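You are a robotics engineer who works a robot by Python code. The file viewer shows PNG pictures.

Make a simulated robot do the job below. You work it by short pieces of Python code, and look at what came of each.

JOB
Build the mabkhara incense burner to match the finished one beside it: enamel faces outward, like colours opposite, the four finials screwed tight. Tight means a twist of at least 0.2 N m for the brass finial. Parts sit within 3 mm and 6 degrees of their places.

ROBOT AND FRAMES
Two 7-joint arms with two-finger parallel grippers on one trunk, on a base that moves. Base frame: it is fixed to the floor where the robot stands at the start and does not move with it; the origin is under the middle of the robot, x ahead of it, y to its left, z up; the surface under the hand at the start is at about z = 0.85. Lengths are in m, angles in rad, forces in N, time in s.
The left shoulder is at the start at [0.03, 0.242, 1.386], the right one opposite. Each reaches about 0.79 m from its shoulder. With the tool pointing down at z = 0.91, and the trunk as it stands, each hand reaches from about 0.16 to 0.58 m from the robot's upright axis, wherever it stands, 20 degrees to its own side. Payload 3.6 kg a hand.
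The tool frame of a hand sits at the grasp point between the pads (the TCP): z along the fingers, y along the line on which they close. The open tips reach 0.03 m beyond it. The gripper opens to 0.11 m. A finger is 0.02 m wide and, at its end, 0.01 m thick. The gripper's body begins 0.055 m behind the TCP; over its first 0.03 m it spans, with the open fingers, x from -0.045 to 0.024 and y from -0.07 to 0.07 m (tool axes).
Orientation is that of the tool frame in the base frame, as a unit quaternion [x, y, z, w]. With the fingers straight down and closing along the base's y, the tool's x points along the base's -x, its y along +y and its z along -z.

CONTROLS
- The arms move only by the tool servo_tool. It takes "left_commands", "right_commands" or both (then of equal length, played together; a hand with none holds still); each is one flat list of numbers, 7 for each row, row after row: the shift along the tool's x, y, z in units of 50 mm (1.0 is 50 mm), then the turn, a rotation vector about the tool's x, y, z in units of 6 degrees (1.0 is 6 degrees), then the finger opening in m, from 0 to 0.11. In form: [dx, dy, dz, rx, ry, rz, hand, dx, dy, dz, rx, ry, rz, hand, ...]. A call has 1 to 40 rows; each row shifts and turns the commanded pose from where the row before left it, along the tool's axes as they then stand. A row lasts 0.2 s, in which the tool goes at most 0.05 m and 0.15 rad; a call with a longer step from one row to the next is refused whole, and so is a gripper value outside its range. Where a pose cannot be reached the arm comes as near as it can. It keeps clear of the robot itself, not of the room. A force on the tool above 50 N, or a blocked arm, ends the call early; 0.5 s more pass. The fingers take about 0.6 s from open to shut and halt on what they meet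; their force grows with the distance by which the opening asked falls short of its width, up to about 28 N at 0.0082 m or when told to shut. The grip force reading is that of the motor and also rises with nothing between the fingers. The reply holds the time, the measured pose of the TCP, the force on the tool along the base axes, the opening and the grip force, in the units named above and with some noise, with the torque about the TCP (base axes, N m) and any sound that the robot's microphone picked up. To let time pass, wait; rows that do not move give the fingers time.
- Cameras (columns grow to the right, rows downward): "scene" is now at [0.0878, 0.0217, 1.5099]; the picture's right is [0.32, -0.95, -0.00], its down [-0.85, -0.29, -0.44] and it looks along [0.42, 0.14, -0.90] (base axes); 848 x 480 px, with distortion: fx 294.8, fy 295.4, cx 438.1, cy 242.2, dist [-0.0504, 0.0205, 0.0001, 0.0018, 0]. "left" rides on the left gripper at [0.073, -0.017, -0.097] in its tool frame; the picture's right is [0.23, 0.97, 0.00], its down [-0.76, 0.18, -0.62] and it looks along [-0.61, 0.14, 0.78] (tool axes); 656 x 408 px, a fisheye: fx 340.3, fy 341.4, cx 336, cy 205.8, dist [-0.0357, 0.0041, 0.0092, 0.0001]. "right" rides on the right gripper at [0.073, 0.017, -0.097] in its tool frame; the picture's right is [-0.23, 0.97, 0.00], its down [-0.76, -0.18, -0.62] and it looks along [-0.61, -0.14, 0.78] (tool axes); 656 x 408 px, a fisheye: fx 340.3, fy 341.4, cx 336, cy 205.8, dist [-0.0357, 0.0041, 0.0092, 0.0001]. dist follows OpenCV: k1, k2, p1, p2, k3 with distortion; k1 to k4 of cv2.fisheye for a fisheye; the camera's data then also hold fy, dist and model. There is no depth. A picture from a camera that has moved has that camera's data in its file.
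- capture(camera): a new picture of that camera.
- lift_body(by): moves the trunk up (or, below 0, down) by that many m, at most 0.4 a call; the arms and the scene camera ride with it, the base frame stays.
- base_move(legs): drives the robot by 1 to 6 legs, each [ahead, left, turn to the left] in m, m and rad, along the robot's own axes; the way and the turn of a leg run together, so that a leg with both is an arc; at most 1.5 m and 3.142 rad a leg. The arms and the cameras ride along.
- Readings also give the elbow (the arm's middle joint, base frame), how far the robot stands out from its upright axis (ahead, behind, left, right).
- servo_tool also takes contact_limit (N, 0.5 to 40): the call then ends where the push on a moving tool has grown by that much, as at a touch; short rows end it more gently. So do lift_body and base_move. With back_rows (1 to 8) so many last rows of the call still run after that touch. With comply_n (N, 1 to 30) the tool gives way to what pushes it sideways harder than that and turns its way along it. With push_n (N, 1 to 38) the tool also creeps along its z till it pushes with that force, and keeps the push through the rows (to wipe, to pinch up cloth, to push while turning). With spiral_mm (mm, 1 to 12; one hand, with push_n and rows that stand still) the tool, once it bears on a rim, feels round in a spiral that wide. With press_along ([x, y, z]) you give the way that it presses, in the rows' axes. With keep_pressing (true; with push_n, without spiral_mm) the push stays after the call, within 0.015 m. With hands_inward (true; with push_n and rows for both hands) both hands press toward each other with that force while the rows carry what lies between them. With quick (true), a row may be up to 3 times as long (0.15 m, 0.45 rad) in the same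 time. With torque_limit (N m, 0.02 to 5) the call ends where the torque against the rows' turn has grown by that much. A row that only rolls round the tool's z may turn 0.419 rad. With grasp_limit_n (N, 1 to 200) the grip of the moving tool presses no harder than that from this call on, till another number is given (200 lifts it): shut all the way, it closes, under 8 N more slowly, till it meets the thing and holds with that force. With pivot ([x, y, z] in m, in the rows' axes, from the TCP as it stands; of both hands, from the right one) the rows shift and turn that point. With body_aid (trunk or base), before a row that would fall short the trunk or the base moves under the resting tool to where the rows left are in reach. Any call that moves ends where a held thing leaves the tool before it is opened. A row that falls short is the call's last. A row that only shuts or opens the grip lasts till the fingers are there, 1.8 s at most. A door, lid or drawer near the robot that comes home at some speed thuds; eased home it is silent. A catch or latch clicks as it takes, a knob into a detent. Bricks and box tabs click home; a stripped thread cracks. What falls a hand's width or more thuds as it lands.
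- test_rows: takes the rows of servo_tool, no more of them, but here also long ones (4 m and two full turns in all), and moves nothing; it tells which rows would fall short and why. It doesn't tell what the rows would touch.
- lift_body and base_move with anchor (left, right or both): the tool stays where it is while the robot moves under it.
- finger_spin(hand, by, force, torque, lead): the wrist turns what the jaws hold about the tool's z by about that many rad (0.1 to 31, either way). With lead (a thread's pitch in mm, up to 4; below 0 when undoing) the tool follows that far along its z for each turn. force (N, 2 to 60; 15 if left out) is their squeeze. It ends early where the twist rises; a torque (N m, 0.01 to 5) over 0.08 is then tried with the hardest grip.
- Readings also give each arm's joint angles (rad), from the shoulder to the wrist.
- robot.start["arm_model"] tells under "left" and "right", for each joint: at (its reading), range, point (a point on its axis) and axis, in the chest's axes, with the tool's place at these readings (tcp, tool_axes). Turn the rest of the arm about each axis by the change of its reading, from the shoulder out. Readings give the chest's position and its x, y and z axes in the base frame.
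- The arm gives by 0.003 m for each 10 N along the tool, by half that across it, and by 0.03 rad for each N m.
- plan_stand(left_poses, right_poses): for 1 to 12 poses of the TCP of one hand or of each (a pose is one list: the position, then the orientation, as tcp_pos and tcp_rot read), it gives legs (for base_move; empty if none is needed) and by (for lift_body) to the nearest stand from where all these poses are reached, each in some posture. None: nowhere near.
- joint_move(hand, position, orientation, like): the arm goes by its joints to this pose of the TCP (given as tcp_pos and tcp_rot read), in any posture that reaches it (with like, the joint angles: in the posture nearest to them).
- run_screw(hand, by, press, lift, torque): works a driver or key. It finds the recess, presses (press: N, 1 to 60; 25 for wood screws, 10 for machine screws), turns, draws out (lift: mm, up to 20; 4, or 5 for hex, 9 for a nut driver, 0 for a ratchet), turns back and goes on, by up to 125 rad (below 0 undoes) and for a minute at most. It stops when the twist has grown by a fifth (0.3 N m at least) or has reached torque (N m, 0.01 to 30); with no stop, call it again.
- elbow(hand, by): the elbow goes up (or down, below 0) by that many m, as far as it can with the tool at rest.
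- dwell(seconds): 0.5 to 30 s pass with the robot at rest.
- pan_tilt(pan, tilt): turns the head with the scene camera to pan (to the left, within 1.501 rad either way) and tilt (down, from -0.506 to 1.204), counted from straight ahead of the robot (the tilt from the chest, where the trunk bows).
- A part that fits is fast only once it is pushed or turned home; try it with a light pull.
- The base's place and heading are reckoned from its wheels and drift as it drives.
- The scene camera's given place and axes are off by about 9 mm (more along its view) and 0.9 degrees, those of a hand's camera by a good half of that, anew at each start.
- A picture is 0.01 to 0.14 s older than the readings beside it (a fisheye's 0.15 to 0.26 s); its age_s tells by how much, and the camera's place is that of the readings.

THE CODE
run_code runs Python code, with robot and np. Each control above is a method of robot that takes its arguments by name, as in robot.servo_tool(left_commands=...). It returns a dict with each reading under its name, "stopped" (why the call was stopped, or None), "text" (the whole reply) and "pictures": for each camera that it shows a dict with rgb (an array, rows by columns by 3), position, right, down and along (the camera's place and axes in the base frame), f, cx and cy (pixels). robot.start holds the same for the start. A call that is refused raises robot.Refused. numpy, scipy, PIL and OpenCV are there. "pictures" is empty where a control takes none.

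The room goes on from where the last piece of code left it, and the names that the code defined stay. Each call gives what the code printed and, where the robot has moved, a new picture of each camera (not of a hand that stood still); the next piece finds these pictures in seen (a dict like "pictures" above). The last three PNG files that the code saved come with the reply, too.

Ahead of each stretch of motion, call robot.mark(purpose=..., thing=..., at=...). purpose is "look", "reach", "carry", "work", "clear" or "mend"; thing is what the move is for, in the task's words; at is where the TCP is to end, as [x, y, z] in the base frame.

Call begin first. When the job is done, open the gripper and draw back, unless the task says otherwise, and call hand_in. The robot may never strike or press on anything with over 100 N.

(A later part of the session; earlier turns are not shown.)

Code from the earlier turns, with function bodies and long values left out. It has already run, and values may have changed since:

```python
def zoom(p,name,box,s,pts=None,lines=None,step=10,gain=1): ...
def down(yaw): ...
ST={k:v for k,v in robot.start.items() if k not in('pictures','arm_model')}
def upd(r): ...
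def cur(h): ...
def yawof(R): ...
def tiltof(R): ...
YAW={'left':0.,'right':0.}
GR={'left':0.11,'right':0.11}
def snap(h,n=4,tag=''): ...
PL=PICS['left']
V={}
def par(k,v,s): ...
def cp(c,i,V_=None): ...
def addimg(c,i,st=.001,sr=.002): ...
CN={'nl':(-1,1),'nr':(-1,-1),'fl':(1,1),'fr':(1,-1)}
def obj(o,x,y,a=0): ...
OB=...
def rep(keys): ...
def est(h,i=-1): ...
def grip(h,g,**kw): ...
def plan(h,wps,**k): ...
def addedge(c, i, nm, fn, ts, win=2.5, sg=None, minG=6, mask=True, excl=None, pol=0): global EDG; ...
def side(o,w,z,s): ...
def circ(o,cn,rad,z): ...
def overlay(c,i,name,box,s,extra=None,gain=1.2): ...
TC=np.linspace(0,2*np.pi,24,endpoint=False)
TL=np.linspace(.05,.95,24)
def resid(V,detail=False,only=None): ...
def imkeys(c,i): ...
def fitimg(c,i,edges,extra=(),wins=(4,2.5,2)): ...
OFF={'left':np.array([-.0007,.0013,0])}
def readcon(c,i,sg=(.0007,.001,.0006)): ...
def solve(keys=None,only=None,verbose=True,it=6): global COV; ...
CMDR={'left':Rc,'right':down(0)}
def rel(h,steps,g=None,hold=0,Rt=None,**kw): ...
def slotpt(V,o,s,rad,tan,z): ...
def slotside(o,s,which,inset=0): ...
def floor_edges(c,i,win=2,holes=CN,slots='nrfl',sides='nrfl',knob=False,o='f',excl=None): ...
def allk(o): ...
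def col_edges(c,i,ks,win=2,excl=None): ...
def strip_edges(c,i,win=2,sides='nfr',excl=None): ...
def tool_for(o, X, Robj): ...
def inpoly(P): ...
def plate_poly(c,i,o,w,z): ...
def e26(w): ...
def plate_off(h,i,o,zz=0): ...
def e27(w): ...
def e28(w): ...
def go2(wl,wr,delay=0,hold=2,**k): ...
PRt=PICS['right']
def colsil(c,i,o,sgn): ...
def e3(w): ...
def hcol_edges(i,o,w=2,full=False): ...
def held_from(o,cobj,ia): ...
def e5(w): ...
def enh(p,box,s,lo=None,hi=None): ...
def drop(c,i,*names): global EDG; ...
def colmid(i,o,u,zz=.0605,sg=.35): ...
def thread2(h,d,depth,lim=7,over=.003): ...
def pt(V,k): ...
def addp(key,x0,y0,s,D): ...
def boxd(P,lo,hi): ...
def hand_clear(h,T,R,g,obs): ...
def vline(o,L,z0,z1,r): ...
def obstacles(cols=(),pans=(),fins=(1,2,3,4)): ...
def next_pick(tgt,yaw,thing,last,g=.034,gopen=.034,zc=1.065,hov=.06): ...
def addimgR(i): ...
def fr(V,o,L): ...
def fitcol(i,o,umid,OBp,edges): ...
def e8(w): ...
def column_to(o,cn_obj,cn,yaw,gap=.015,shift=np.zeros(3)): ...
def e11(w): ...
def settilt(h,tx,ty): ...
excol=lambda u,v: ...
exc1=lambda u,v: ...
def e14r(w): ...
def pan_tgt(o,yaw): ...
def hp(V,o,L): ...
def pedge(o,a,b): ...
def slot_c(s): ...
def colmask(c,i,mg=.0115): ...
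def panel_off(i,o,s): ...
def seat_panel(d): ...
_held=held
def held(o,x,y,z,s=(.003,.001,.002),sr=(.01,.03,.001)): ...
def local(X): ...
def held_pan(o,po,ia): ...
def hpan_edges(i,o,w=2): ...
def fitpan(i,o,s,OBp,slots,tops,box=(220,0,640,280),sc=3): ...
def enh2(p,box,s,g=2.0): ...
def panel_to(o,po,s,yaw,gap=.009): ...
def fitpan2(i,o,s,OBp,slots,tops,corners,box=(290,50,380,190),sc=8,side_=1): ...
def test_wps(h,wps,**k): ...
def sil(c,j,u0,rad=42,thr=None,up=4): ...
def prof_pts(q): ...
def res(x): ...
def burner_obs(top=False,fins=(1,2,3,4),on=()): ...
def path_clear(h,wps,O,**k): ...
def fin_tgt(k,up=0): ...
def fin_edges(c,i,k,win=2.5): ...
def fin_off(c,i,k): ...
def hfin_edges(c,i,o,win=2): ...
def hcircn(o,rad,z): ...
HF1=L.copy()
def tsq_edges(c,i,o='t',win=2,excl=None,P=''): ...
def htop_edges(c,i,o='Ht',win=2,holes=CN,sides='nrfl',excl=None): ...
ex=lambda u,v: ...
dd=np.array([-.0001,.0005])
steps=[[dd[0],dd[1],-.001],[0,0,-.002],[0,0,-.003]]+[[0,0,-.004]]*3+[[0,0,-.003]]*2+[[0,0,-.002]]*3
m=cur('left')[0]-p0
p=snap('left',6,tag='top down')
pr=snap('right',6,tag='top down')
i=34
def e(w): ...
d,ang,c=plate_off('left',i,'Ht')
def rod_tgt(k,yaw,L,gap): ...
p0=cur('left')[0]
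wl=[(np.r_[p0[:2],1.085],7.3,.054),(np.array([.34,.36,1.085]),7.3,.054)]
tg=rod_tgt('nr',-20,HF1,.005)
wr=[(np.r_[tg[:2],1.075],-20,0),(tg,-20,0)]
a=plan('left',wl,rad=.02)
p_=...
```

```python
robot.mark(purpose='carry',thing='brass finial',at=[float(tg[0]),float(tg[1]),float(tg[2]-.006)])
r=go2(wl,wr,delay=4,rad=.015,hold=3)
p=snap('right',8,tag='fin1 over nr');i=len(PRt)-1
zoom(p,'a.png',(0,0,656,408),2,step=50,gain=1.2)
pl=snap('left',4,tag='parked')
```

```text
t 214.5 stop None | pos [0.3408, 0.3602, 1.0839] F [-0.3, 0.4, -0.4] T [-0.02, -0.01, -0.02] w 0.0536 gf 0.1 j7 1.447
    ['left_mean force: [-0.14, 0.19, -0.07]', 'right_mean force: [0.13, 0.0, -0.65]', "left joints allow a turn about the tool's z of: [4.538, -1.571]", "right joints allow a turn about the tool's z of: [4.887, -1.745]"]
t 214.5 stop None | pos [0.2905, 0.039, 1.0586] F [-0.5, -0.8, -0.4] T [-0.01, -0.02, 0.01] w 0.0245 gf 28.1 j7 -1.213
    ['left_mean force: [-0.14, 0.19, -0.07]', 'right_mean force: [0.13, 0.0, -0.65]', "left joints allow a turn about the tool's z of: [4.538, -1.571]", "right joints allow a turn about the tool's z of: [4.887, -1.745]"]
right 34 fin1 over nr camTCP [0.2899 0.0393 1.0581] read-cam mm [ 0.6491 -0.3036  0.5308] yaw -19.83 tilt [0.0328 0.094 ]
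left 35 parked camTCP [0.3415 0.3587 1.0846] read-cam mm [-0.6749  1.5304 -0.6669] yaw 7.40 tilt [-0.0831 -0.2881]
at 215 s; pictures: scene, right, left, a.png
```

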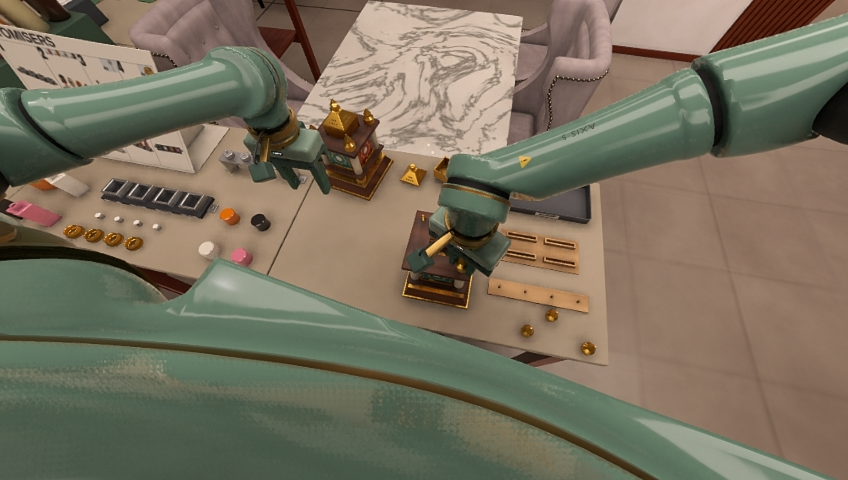

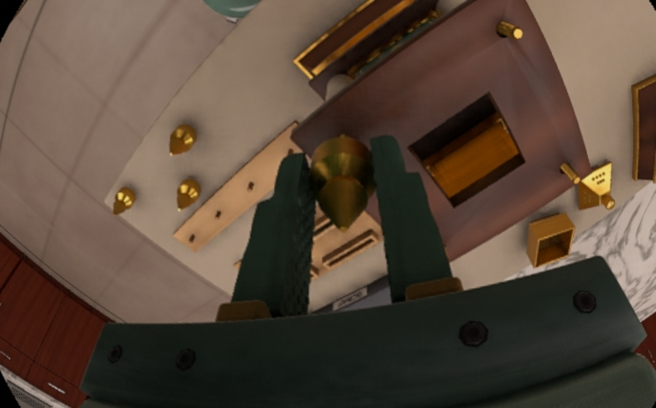

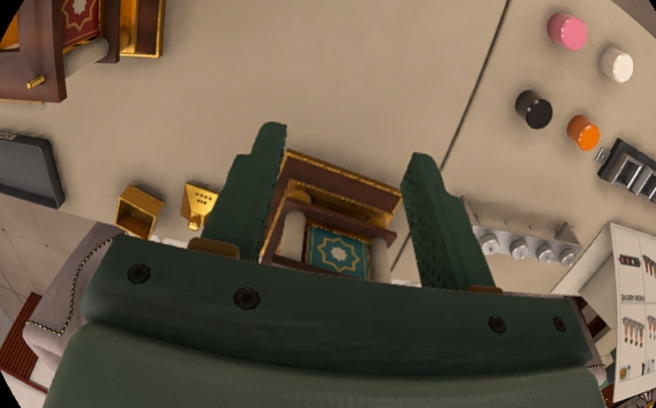

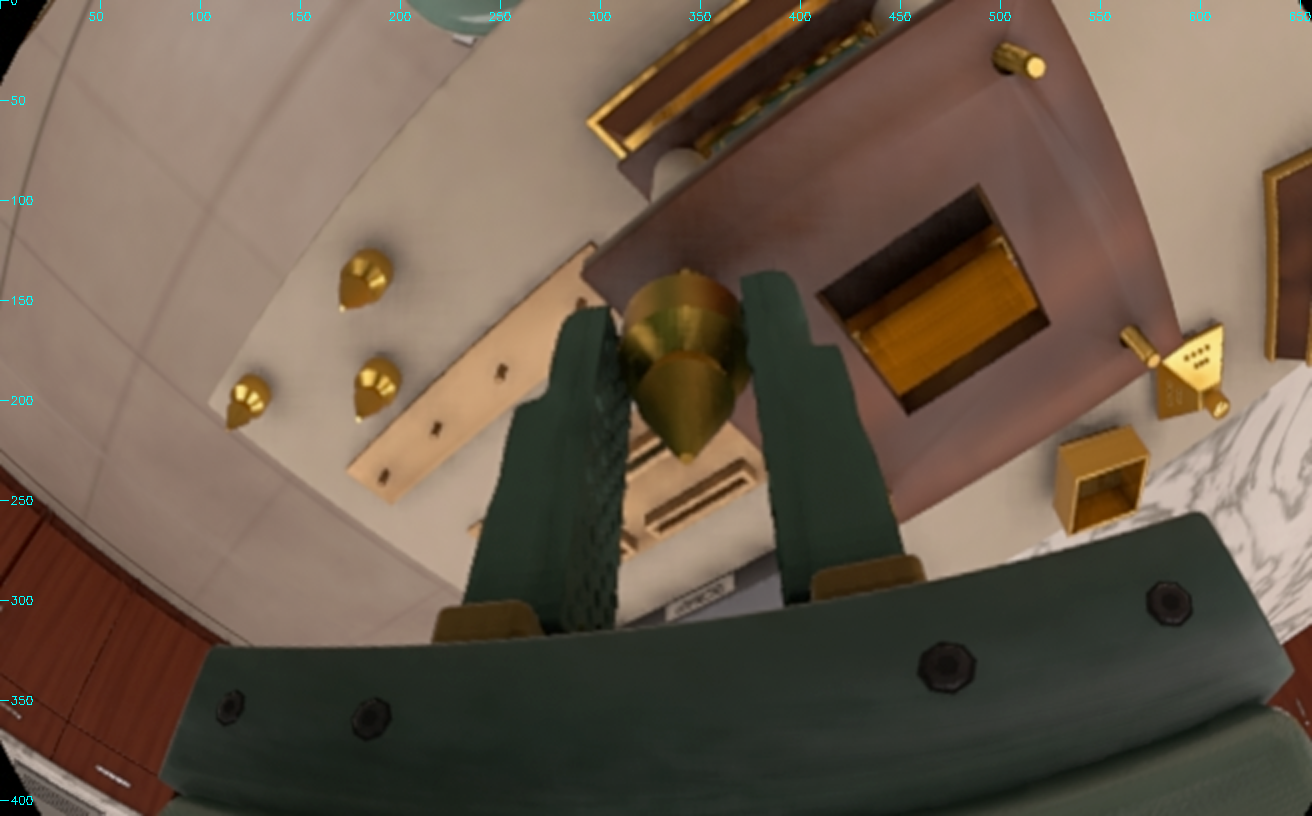

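```python
def u_edges(c,i,win=2,sides='nrfl',excl=None):
    for s in sides: addedge(c,i,'U'+s,side('U','ts','tt',s),TL,win,excl=excl)
    for s in 'nrfl': addedge(c,i,'Uq'+s,side('U','tq','tt',s),TL,win,excl=excl)
def finmask(u,v): return (306<u<380 and 130<v<236)
def fit_over(i,k,o,OBp,tops,extra=(),sides='nrfl',L=None,show_=True,fixU=True):
    addimgR(i);OB[('right',i)]=OBp;solve(imkeys('right',i),only={('right',i)})
    def e(w):
        u_edges('right',i,w,sides=sides,excl=finmask)
        for t in tops: addedge('right',i,'rtop'+t,circ('b',t,'rtr','rh'),TC[::2],1.5,sg=.3)
    fitimg('right',i,e,extra=list(extra),wins=(3,2,2))
    if L is not None:
        _held(o,L[0],L[1],L[2],(.001,.0005,.0003),(.006,.006,1e-4))
        for w in (3,2):
            hfin_edges('right',i,o,w);solve(allk(o),only={('right',i)},verbose=False)
        rep(allk(o))
    T,Rt=est('right',i);X=np.array([V[o+'_X'],V[o+'_Y'],V[o+'_Z']]);d=pt(V,'rt_'+k)-(T+Rt@X)
    print('rod tip - finial base',d*1000,'tool',Rt.T@d*1000,'| rod from TCP axis, tool',Rt.T@(pt(V,'rt_'+k)-T)*1000,'tilt',tiltof(Rt))
    if show_: overlay('right',i,'a.png',(270,0,620,270),4,extra=[('w',circ('b',k,.0025,V['Uz']+V['tt'])(V,np.linspace(0,6.3,20))),('w',circ('U',k,'thr','tt')(V,np.linspace(0,6.3,20)))])
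    return d
i=34
d=fit_over(i,'nr','Hn1',{'rt_nl':(517.3,33),'rt_fl':(576.7,179.7),'fin2':(171,154.5),'fin3':(179,210),'fin4':(114.5,214),'b1_nr':(293,61.5),'strip_nr':(173,235)},['nl','fl'],extra=['U_x','U_y','U_a'],L=HF1)
resid(V,True,only={('right',i)})
zoom(PRt[i],'b.png',(318,118,368,158),20,step=10,gain=1.6)
```

```text
rms 0.55 med 0.42 prior chi2 1.3
rms 0.35 med 0.22 prior chi2 2.6
rms 0.35 med 0.21 prior chi2 2.6
right#34_t0=0.93±0.12  right#34_t1=-0.74±0.12  right#34_t2=0.52±0.14  right#34_r0=0.09±0.06  right#34_r1=-0.12±0.07  right#34_r2=-0.06±0.06  U_x=331.95±0.09  U_y=90.29±0.09  U_a=7.38±0.11
T [ 290.7824   38.5674 1058.5909] read-T [-0.2824  0.4326  0.0091]
Hn1_X=-0.63±0.12  Hn1_Y=0.01±0.11  Hn1_Z=33.06±0.24  Hn1_r0=-0.10±0.18  Hn1_r1=0.39±0.22  Hn1_r2=0.00±0.01
rod tip - finial base [ 0.0796  1.0257 -5.5758] tool [0.2823 0.97   5.5792] | rod from TCP axis, tool [-0.3455  0.9785 38.6372] tilt [0.1563 0.1793]
at 215 s; pictures: a.png, b.png
```

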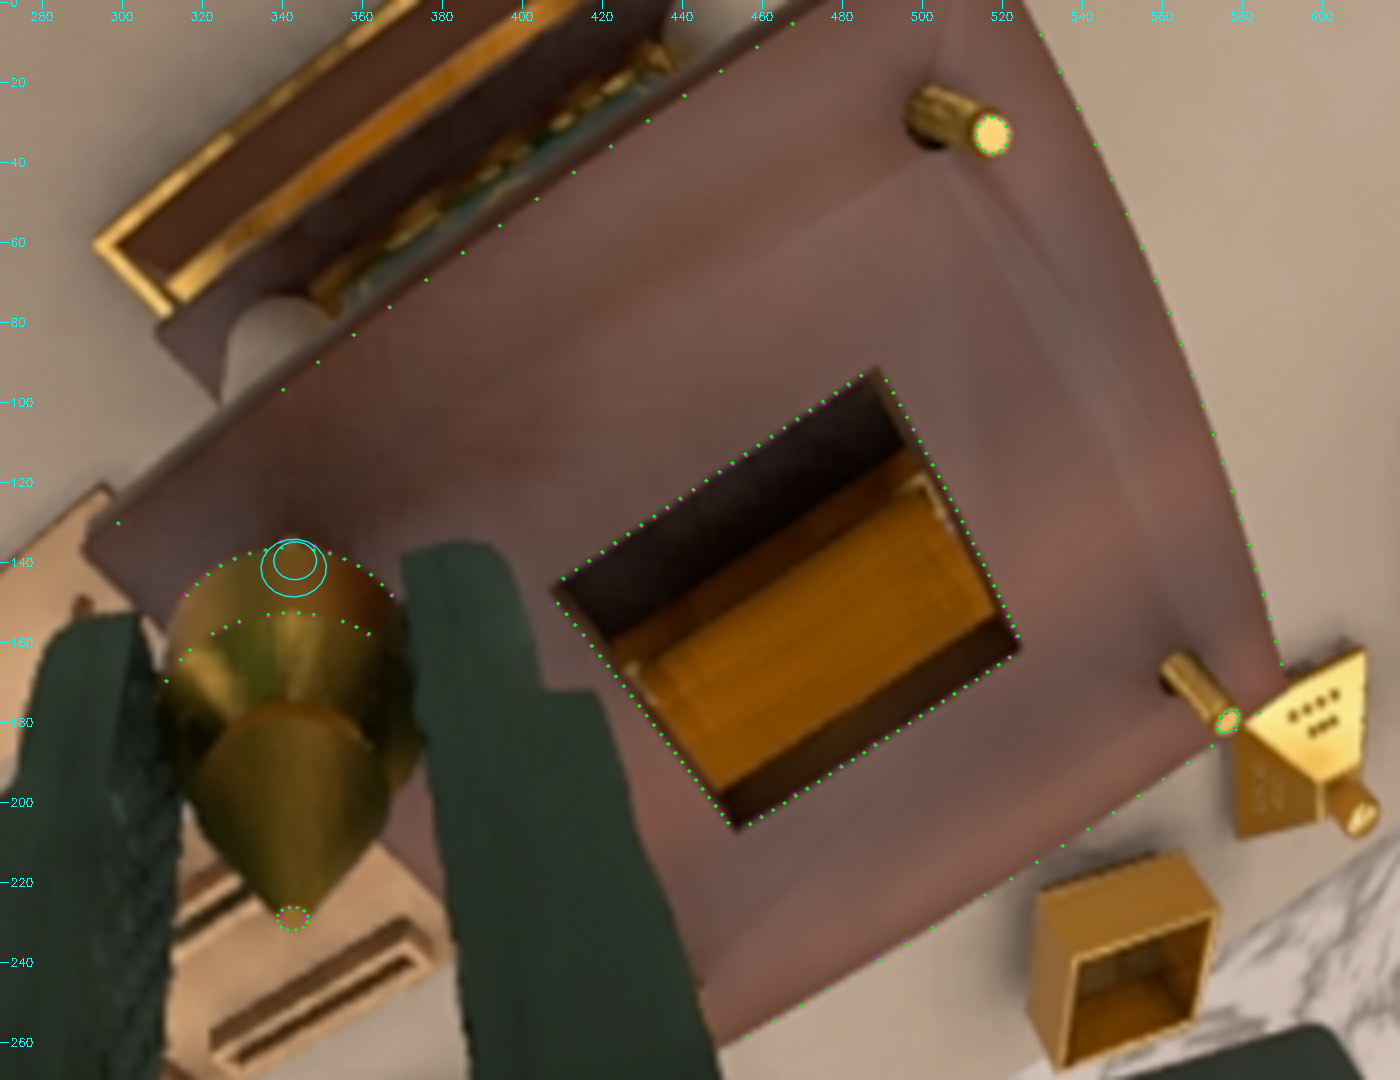

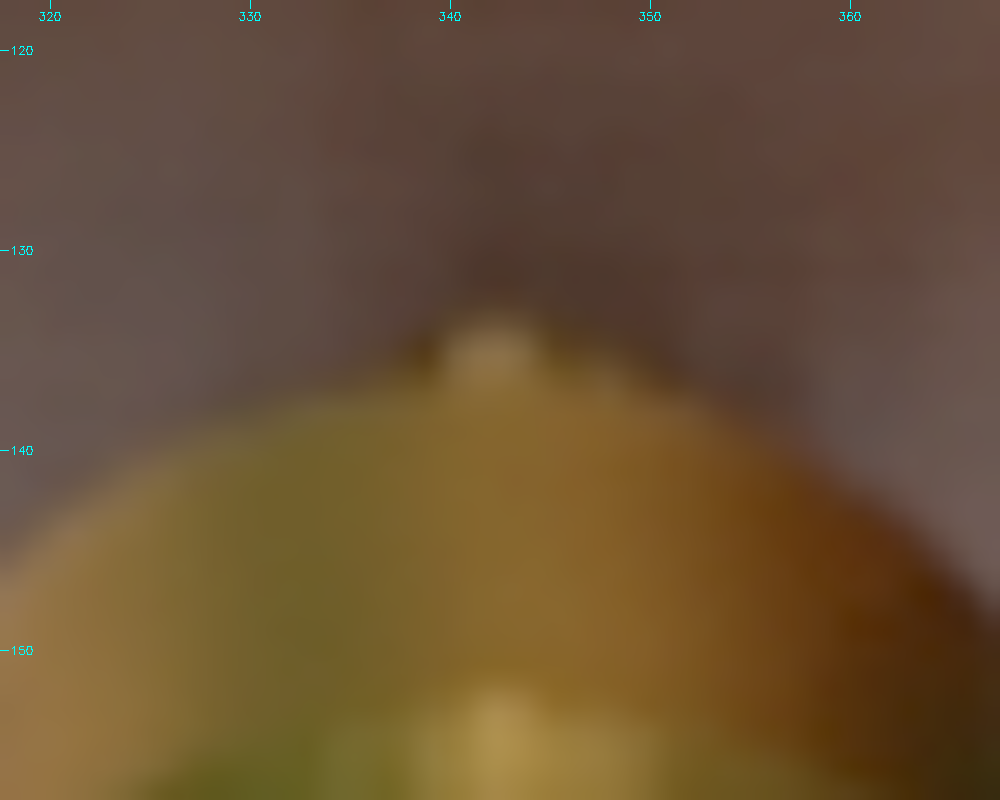

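```python
def set_on(d,extra=.008,lim=4):
    p0=cur('right')[0];gap=-d[2];a=gap-.0015
    steps=[[d[0],d[1],-a*.5],[0,0,-a*.5]]+[[0,0,-.0015]]*int(round((extra+.0015)/.0015))
    r=rel('right',steps,contact_limit=lim,hold=1)
    m=cur('right')[0]-p0;print('moved',m*1000,'base below tip',(-m[2]-gap)*1000);return r
r=set_on(d)
p=snap('right',6,tag='fin1 on nr');i=len(PRt)-1
zoom(p,'a.png',(270,0,620,270),4,step=20,gain=1.2)
```

```text
t 216.5 stop None | pos [0.2907, 0.0401, 1.0467] F [0.1, 0.7, -0.6] T [0.04, -0.01, 0.0] w 0.0245 gf 28.4 j7 -1.208
    ["right joints allow a turn about the tool's z of: [4.712, -1.745]"]
moved [  0.2   1.1 -11.9] base below tip 6.324196740929322
right 35 fin1 on nr camTCP [0.2899 0.0398 1.047 ] read-cam mm [ 0.7718  0.2693 -0.2661] yaw -19.80 tilt [0.0689 0.1544]
at 217 s; pictures: scene, right, a.png
```

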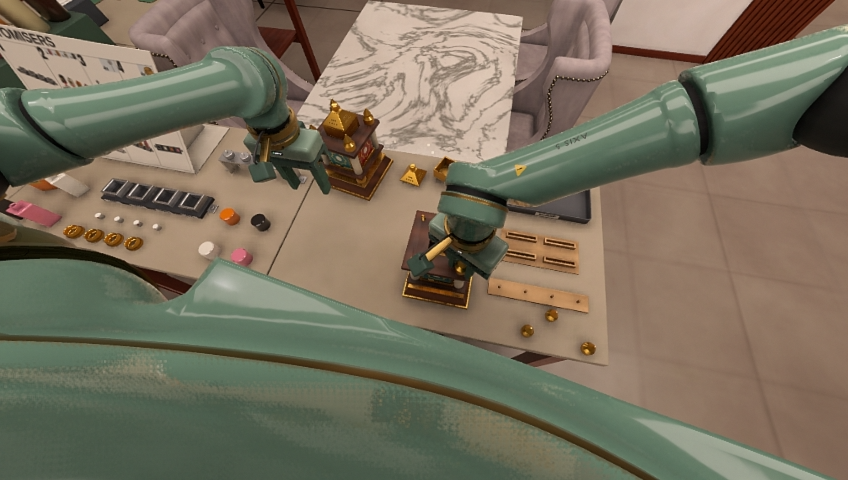

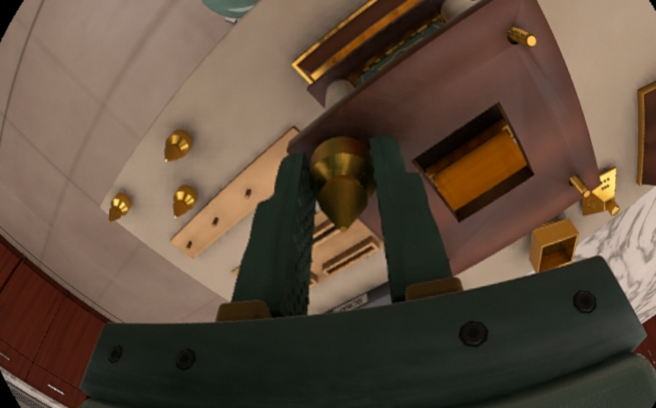

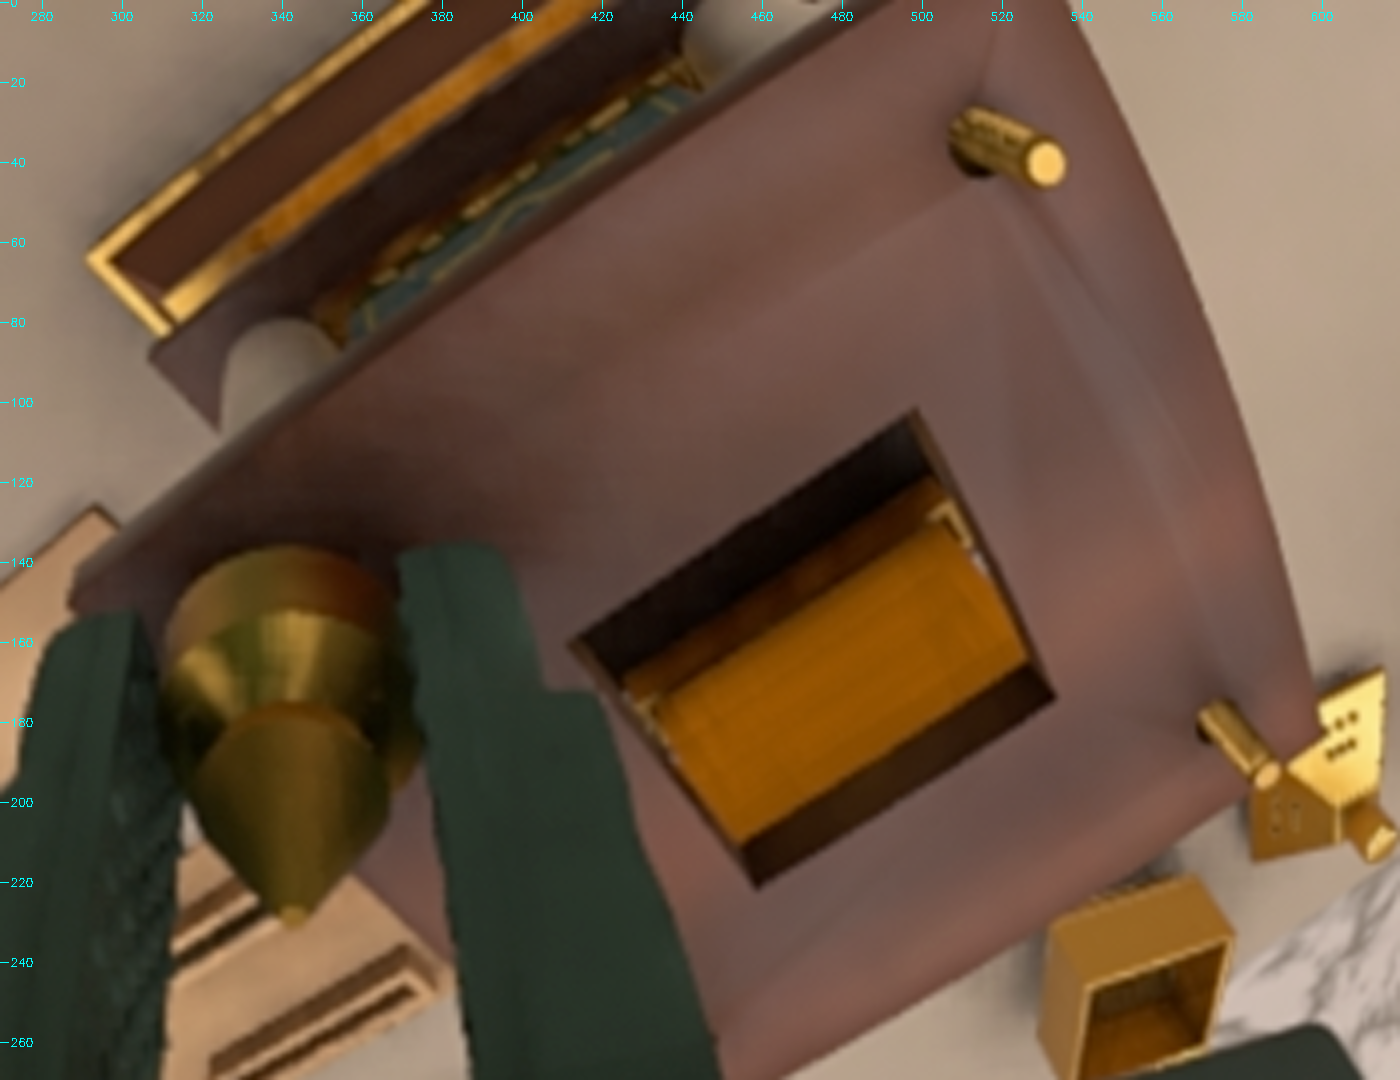

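```python
d=fit_over(i,'nr','Hn1',{'rt_nl':(530.5,40),'rt_fl':(585.7,192.5),'fin2':(166,161),'b1_nr':(291,64)},['nl','fl'],show_=False)
p0=cur('right')[0]
r=rel('right',[[d[0],d[1],-.001]]+[[0,0,-.001]]*6,contact_limit=3,hold=1)
m=cur('right')[0]-p0;print('moved',m*1000,'base below tip',(d[2]-m[2])*1000)
p=snap('right',6,tag='fin1 on nr');i=len(PRt)-1
zoom(p,'a.png',(270,0,620,270),4,step=20,gain=1.2)
```

```text
rms 0.57 med 0.62 prior chi2 0.9
rms 0.55 med 0.26 prior chi2 1.6
rms 0.54 med 0.27 prior chi2 1.5
right#35_t0=0.56±0.09  right#35_t1=-0.89±0.10  right#35_t2=-0.08±0.14  right#35_r0=-0.01±0.07  right#35_r1=-0.12±0.07  right#35_r2=-0.03±0.06
T [ 290.4896   38.9457 1046.8832] read-T [ 0.2104  1.1543 -0.1832]
rod tip - finial base [0.3556 0.6681 6.1314] tool [-0.1213  0.7702 -6.1286] | rod from TCP axis, tool [-0.7491  0.7787 26.9294] tilt [0.1851 0.1424]
t 217.8 stop stopped in row 4 (right hand): the force on the tool changed by as much as was asked; the commanded pose now lies on the row's line, as far along as the tool got | pos [0.2908, 0.0394, 1.045] F [0.1, -0.3, -0.8] T [-0.01, -0.04, 0.03] w 0.0245 gf 27.8 j7 -1.204
    ["right joints allow a turn about the tool's z of: [4.712, -1.745]", "stopped in row 4 (right hand): the force on the tool changed by as much as was asked; the commanded pose now lies on the row's line, as far along as the tool got"]
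moved [ 0.1 -0.7 -1.7] base below tip 7.831424017103572
right 36 fin1 on nr camTCP [0.2906 0.0406 1.043 ] read-cam mm [ 0.224  -1.2105  1.9944] yaw -19.87 tilt [0.1252 0.1857]
at 218 s; pictures: scene, a.png
```

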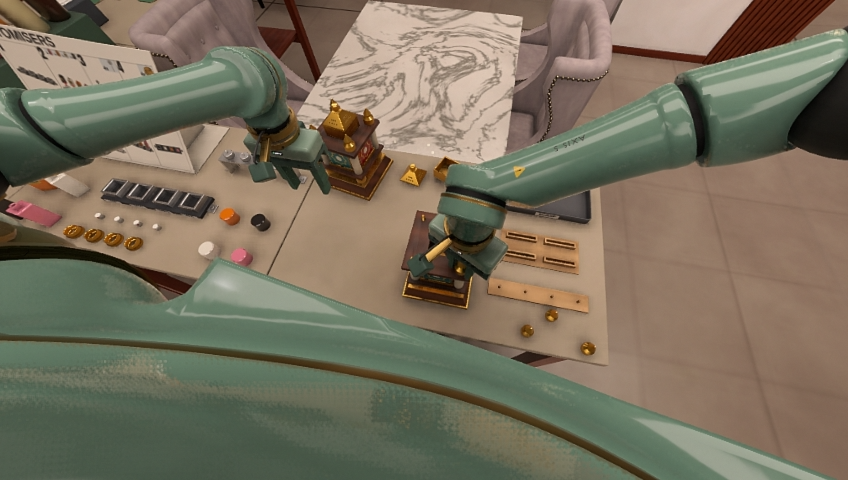

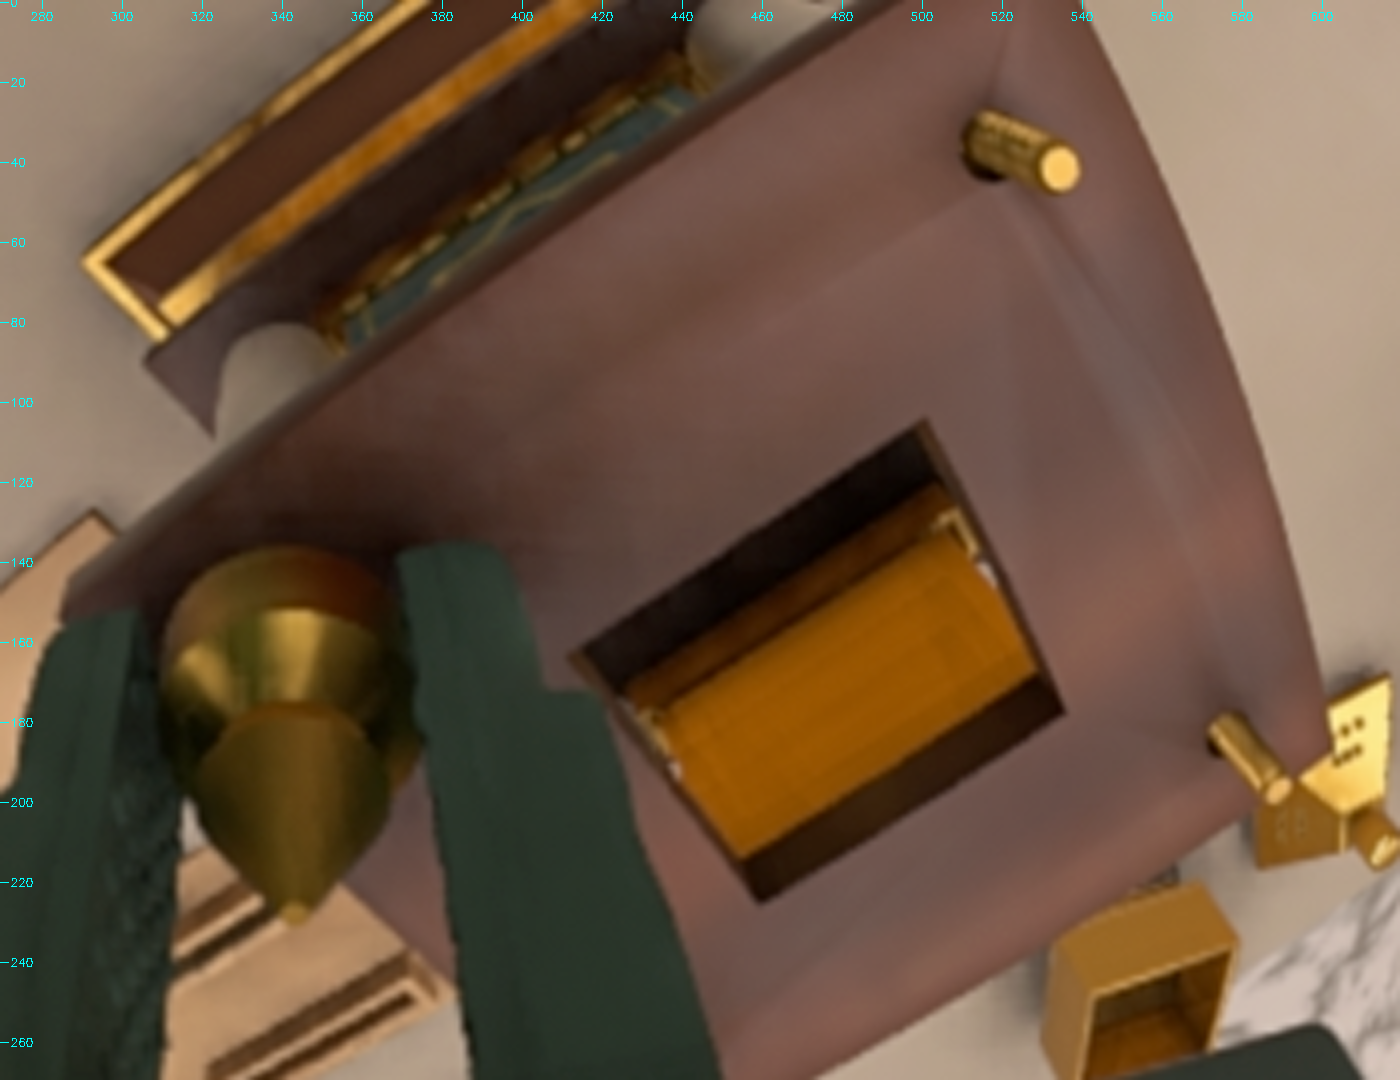

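```python
d=fit_over(i,'nr','Hn1',{'rt_nl':(534,41.5),'rt_fl':(588.7,196),'b1_nr':(290,65)},['nl','fl'],L=HF1,show_=True)
print('gap to plate',(V['rh']-d[2]-V['Uz']-V['tt'])*1000)
print(ST['text'])
```

```text
rms 0.49 med 0.23 prior chi2 1.5
rms 0.48 med 0.22 prior chi2 1.8
rms 0.48 med 0.2 prior chi2 1.8
right#36_t0=0.39±0.09  right#36_t1=-1.31±0.09  right#36_t2=0.47±0.16  right#36_r0=-0.10±0.07  right#36_r1=-0.05±0.07  right#36_r2=0.03±0.06
T [ 290.9692   39.2997 1043.4731] read-T [-0.1692  0.1003  1.5269]
Hn1_X=-0.51±0.12  Hn1_Y=0.02±0.12  Hn1_Z=33.07±0.24  Hn1_r0=0.16±0.19  Hn1_r1=0.18±0.21  Hn1_r2=0.00±0.01
rod tip - finial base [-0.0128  0.2953  9.5582] tool [ 0.0899  0.2966 -9.5577] | rod from TCP axis, tool [-0.4222  0.3187 23.5166] tilt [0.1728 0.0849]
gap to plate 3.9013019255942205
t: 217.8
left_tcp_pos: [0.341, 0.36, 1.0839]
left_tcp_rot: [-0.066, 0.998, -0.001, -0.002]
left_contact_force: [-0.2, 1.1, -1.0]
left_ft_torque: [0.01, 0.0, 0.05]
left_gripper_width: 0.0536
left_gripper_force: 0.1
left_joint angles: [0.618, 1.267, -0.829, 2.1, 1.827, -1.834, 1.447]
left_elbow: [0.1088, 0.5324, 1.3024]
right_tcp_pos: [0.2908, 0.0394, 1.045]
right_tcp_rot: [0.173, 0.985, 0.001, 0.0]
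right_contact_force: [0.1, -0.3, -0.8]
right_ft_torque: [-0.01, -0.04, 0.03]
right_gripper_width: 0.0245
right_gripper_force: 27.8
right_joint angles: [1.689, -0.07, -2.15, 1.838, -1.957, 1.148, -1.204]
right_elbow: [0.3399, -0.1918, 1.394]
right joints allow a turn about the tool's z of: [4.712, -1.745]
trunk travel left (down, up): [-0.497, 0.266]
robot x, y, heading: [0.0018, 0.0018, -0.002]
stands out: [0.403, 0.276, 0.607, 0.302]
chest position: [0.0108, 0.0009, 1.3838]
chest axes: [[0.9996, 0.0, -0.029], [0.0, 1.0, -0.0002], [0.029, 0.0002, 0.9996]]
head pan, tilt: [0.325, 1.115]
stopped in row 4 (right hand): the force on the tool changed by as much as was asked; the commanded pose now lies on the row's line, as far along as the tool got
at 218 s; pictures: a.png
```

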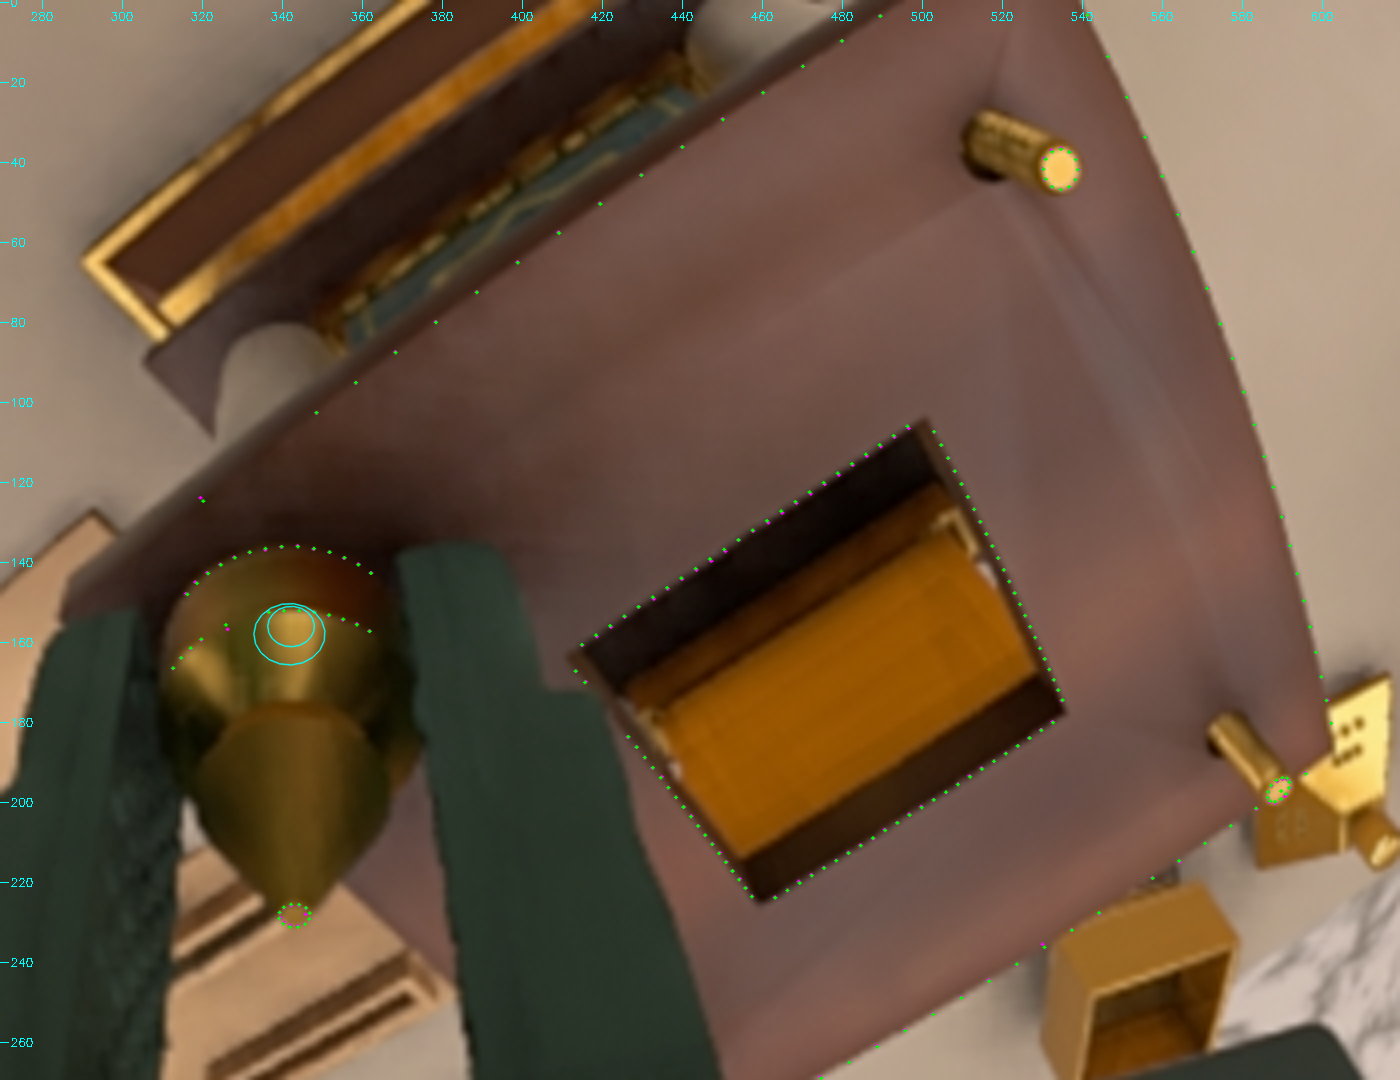

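```python
def sync(h,r):
    upd(r);p,R=cur(h);j7=ST[h+'_joint angles'][6];y=yawof(R)
    yj=YAWREF[0]-np.degrees(j7-YAWREF[1]);y+=360*round((yj-y)/360)
    YAW[h]=float(y);CMDR[h]=down(y);GR[h]=float(ST[h+'_gripper_width']);print('yaw',y,'j7',j7,'pos',p,'w',GR[h],'tilt',tiltof(R))
YAWREF=(YAW['right'],ST['right_joint angles'][6])
p0=cur('right')[0]
robot.mark(purpose='work',thing='brass finial',at=[float(p0[0]),float(p0[1]),float(p0[2]-.004)])
r=robot.finger_spin(hand='right',by=12.6,force=15,torque=0.3,lead=1.0)
print(r['text']);sync('right',r)
p=snap('right',6,tag='fin1 spun');i=len(PRt)-1
zoom(p,'a.png',(0,0,656,408),2,step=50,gain=1.2)
```

```text
t: 254.1
left_tcp_pos: [0.3409, 0.3599, 1.084]
left_tcp_rot: [-0.065, 0.998, -0.001, -0.002]
left_contact_force: [0.3, -0.8, -0.7]
left_mean force: [0.12, -0.01, -0.16]
left_ft_torque: [-0.01, 0.03, 0.01]
left_gripper_width: 0.0536
left_gripper_force: 0.1
left_joint angles: [0.618, 1.267, -0.829, 2.1, 1.827, -1.834, 1.447]
left_elbow: [0.1088, 0.5324, 1.3024]
right_tcp_pos: [0.2917, 0.0399, 1.0411]
right_tcp_rot: [0.981, -0.196, 0.002, -0.002]
right_contact_force: [-0.3, 0.7, -0.6]
right_mean force: [-0.45, 0.0, -0.63]
right_ft_torque: [-0.04, -0.04, 0.03]
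right_gripper_width: 0.0389
right_gripper_force: 0.1
right_joint angles: [1.335, 0.087, -1.822, 1.838, -2.407, 1.656, 1.712]
right_elbow: [0.3306, -0.24, 1.2973]
trunk travel left (down, up): [-0.498, 0.266]
robot x, y, heading: [0.0018, 0.0018, -0.002]
stands out: [0.398, 0.276, 0.607, 0.306]
chest position: [0.0107, 0.0009, 1.3838]
chest axes: [[0.9996, 0.0, -0.0289], [0.0, 1.0, -0.0002], [0.0289, 0.0002, 0.9996]]
head pan, tilt: [0.325, 1.115]
fingers rolled: 12.601
strokes: 5
yaw -202.59697757086528 j7 1.712 pos [0.2917 0.0399 1.0411] w 0.0389 tilt [0.2695 0.1798]
right 37 fin1 spun camTCP [0.2898 0.0401 1.0418] read-cam mm [ 1.8819 -0.1747 -0.7199] yaw 157.43 tilt [0.2281 0.2103]
at 254 s; pictures: scene, right, a.png
```

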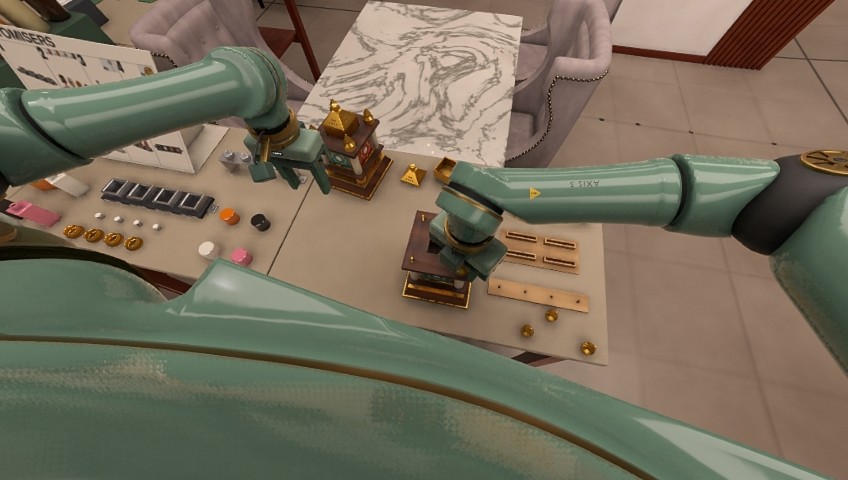

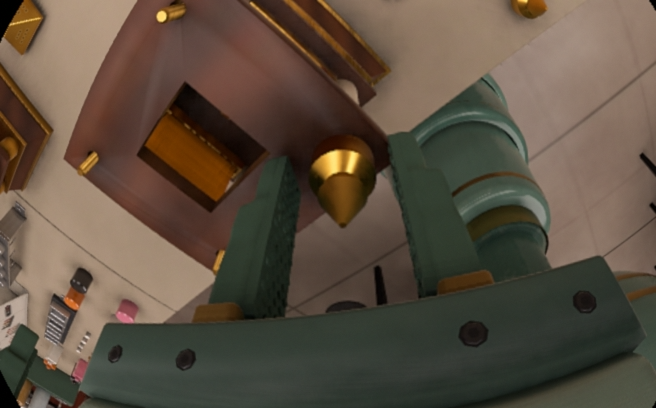

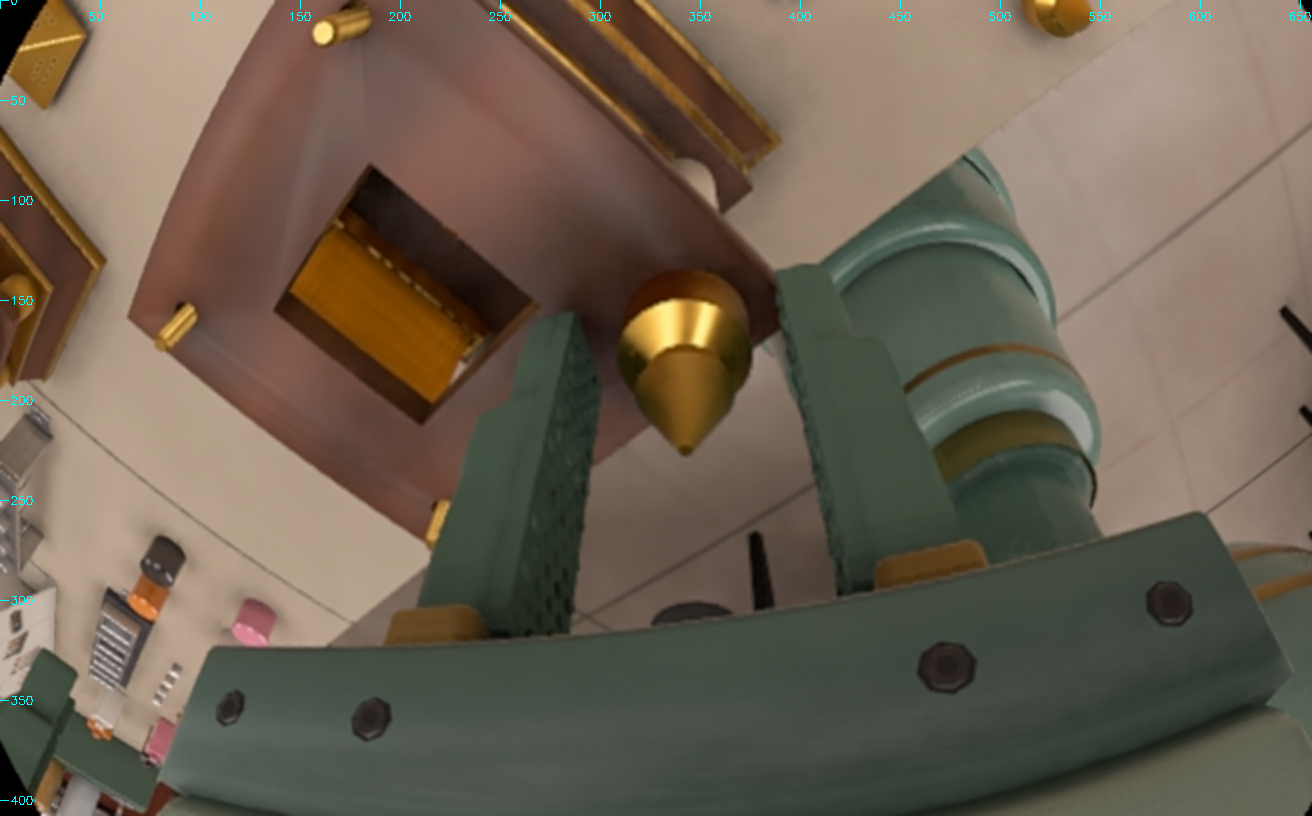

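```python
def fcirc(k,rad,z):
    s=np.array(CN[k])
    return lambda V,t:fr(V,'b',np.c_[s[0]*V['a']+V[f'G{k}_dx']+V[rad]*np.cos(t),s[1]*V['a']+V[f'G{k}_dy']+V[rad]*np.sin(t),np.full(len(t),V['Uz']+V['tt']+V[f'G{k}_g']+V[z])])
def gfin_edges(c,i,k,win=2.5):
    C=cp(c,i)['position'];X=pt(V,'rt_'+k);a=np.arctan2(C[1]-X[1],C[0]-X[0])-V['b_a']
    addedge(c,i,'G'+k+'sh',fcirc(k,'fnr','fnz'),a+np.radians(np.linspace(-115,115,30)),win,sg=.25)
    addedge(c,i,'G'+k+'tip',fcirc(k,'fnt','fnh'),np.linspace(0,2*np.pi,12,endpoint=False),min(win,2),sg=.25,minG=3)
def fit_pose(i,OBp,tops,extra=(),sides='nrfl',excl=finmask):
    addimgR(i);OB[('right',i)]=OBp
    if OBp: solve(imkeys('right',i),only={('right',i)},verbose=False)
    def e(w):
        u_edges('right',i,w,sides=sides,excl=excl)
        for t in tops: addedge('right',i,'rtop'+t,circ('b',t,'rtr','rh'),TC[::2],1.5,sg=.3)
    fitimg('right',i,e,extra=list(extra),wins=(4,2.5,2))
def fit_gap(i,k,g0):
    for n,s in(('dx',.0002),('dy',.0002),('g',.003)): V.pop(f'G{k}_{n}',0);par(f'G{k}_{n}',g0 if n=='g' else 0,s)
    ks=[f'G{k}_{n}' for n in('dx','dy','g')]
    for w in (4,2.5,2): gfin_edges('right',i,k,w);solve(ks,only={('right',i)},verbose=False)
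    rep(ks);T,Rt=est('right',i);print('rod from TCP axis, tool',Rt.T@(pt(V,'rt_'+k)-T)*1000,'tips over plate',(T[2]-.03-V['z0']-V['Uz']-V['tt'])*1000)
fit_pose(37,{'rt_fr':(161.3,16.5),'rt_fl':(80.5,172),'b1_nr':(390.5,70.5)},['fr'])
fit_gap(37,'nr',.002);overlay('right',37,'a.png',(50,0,420,270),4)
print(fr(V,'b',[0,0,0]),np.degrees(V['b_a']));resid(V,True,only={('right',37)})
```

```text
rms 0.47 med 0.15 prior chi2 1.4
right#37_t0=1.45±0.09  right#37_t1=-0.69±0.08  right#37_t2=0.57±0.15  right#37_r0=0.03±0.07  right#37_r1=0.03±0.08  right#37_r2=0.03±0.06
T [ 291.2636   39.3884 1042.3905] read-T [ 0.4364  0.5116 -1.2905]
Gnr_dx=-0.20±0.11  Gnr_dy=-0.14±0.10  Gnr_g=1.94±0.20
rod from TCP axis, tool [ 0.1863 -0.0862 22.4332] tips over plate 5.891574718532478
[[0.3313 0.0909 0.8507]] 7.279677612261981
at 254 s; pictures: a.png
```

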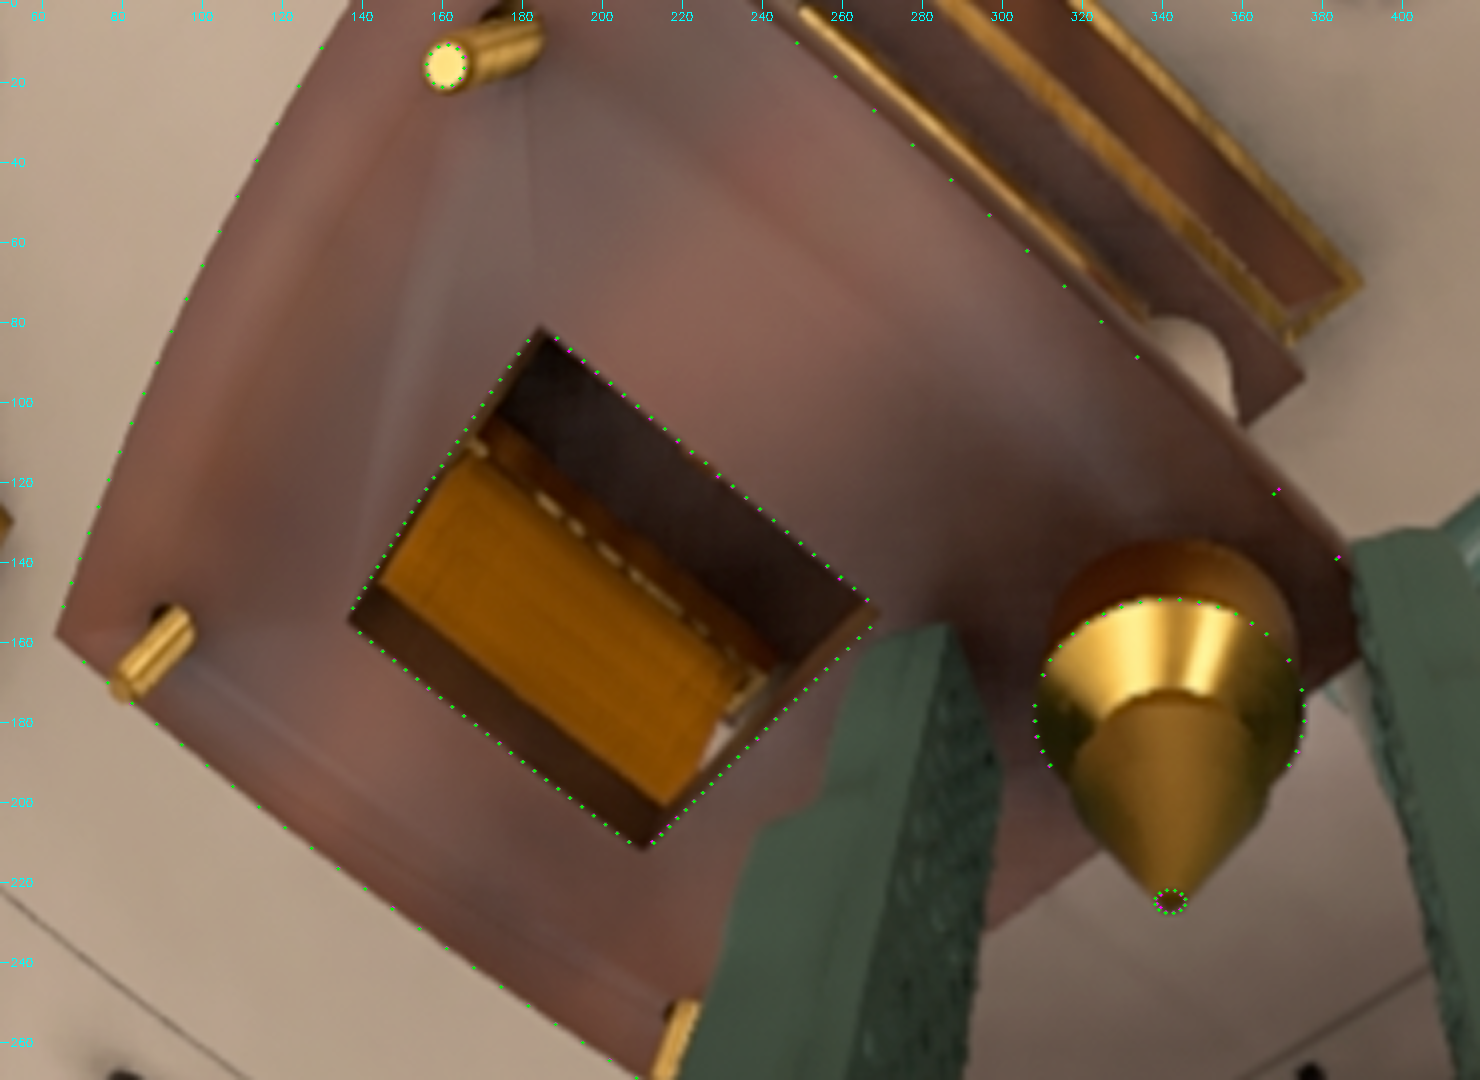

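```python
def brief(r): print('\n'.join(l for l in r['text'].split('\n') if not l.startswith(('left','chest','head','stands','robot x','trunk','right_elbow'))))
r=robot.finger_spin(hand='right',by=19,force=15,torque=0.3,lead=1.0)
brief(r);sync('right',r)
p=snap('right',6,tag='fin1 tight');i=len(PRt)-1
zoom(p,'a.png',(0,0,656,408),2,step=50,gain=1.2)
```

```text
t: 321.5
right_tcp_pos: [0.2916, 0.0388, 1.0415]
right_tcp_rot: [0.963, -0.271, 0.009, 0.003]
right_contact_force: [0.8, 0.1, 0.6]
right_mean force: [0.04, -0.3, 0.21]
right_ft_torque: [0.03, 0.01, -0.01]
right_gripper_width: 0.0393
right_gripper_force: 0.0
right_joint angles: [1.332, 0.082, -1.819, 1.838, -2.426, 1.681, 1.861]
fingers rolled: 19.007
strokes: 7
yaw -211.4349928933591 j7 1.861 pos [0.2916 0.0388 1.0415] w 0.0393 tilt [ 0.8992 -0.61  ]
right 38 fin1 tight camTCP [0.2907 0.0401 1.0428] read-cam mm [ 0.9112 -1.2554 -1.2764] yaw 148.65 tilt [ 0.7347 -0.3793]
at 322 s; pictures: scene, right, a.png
```

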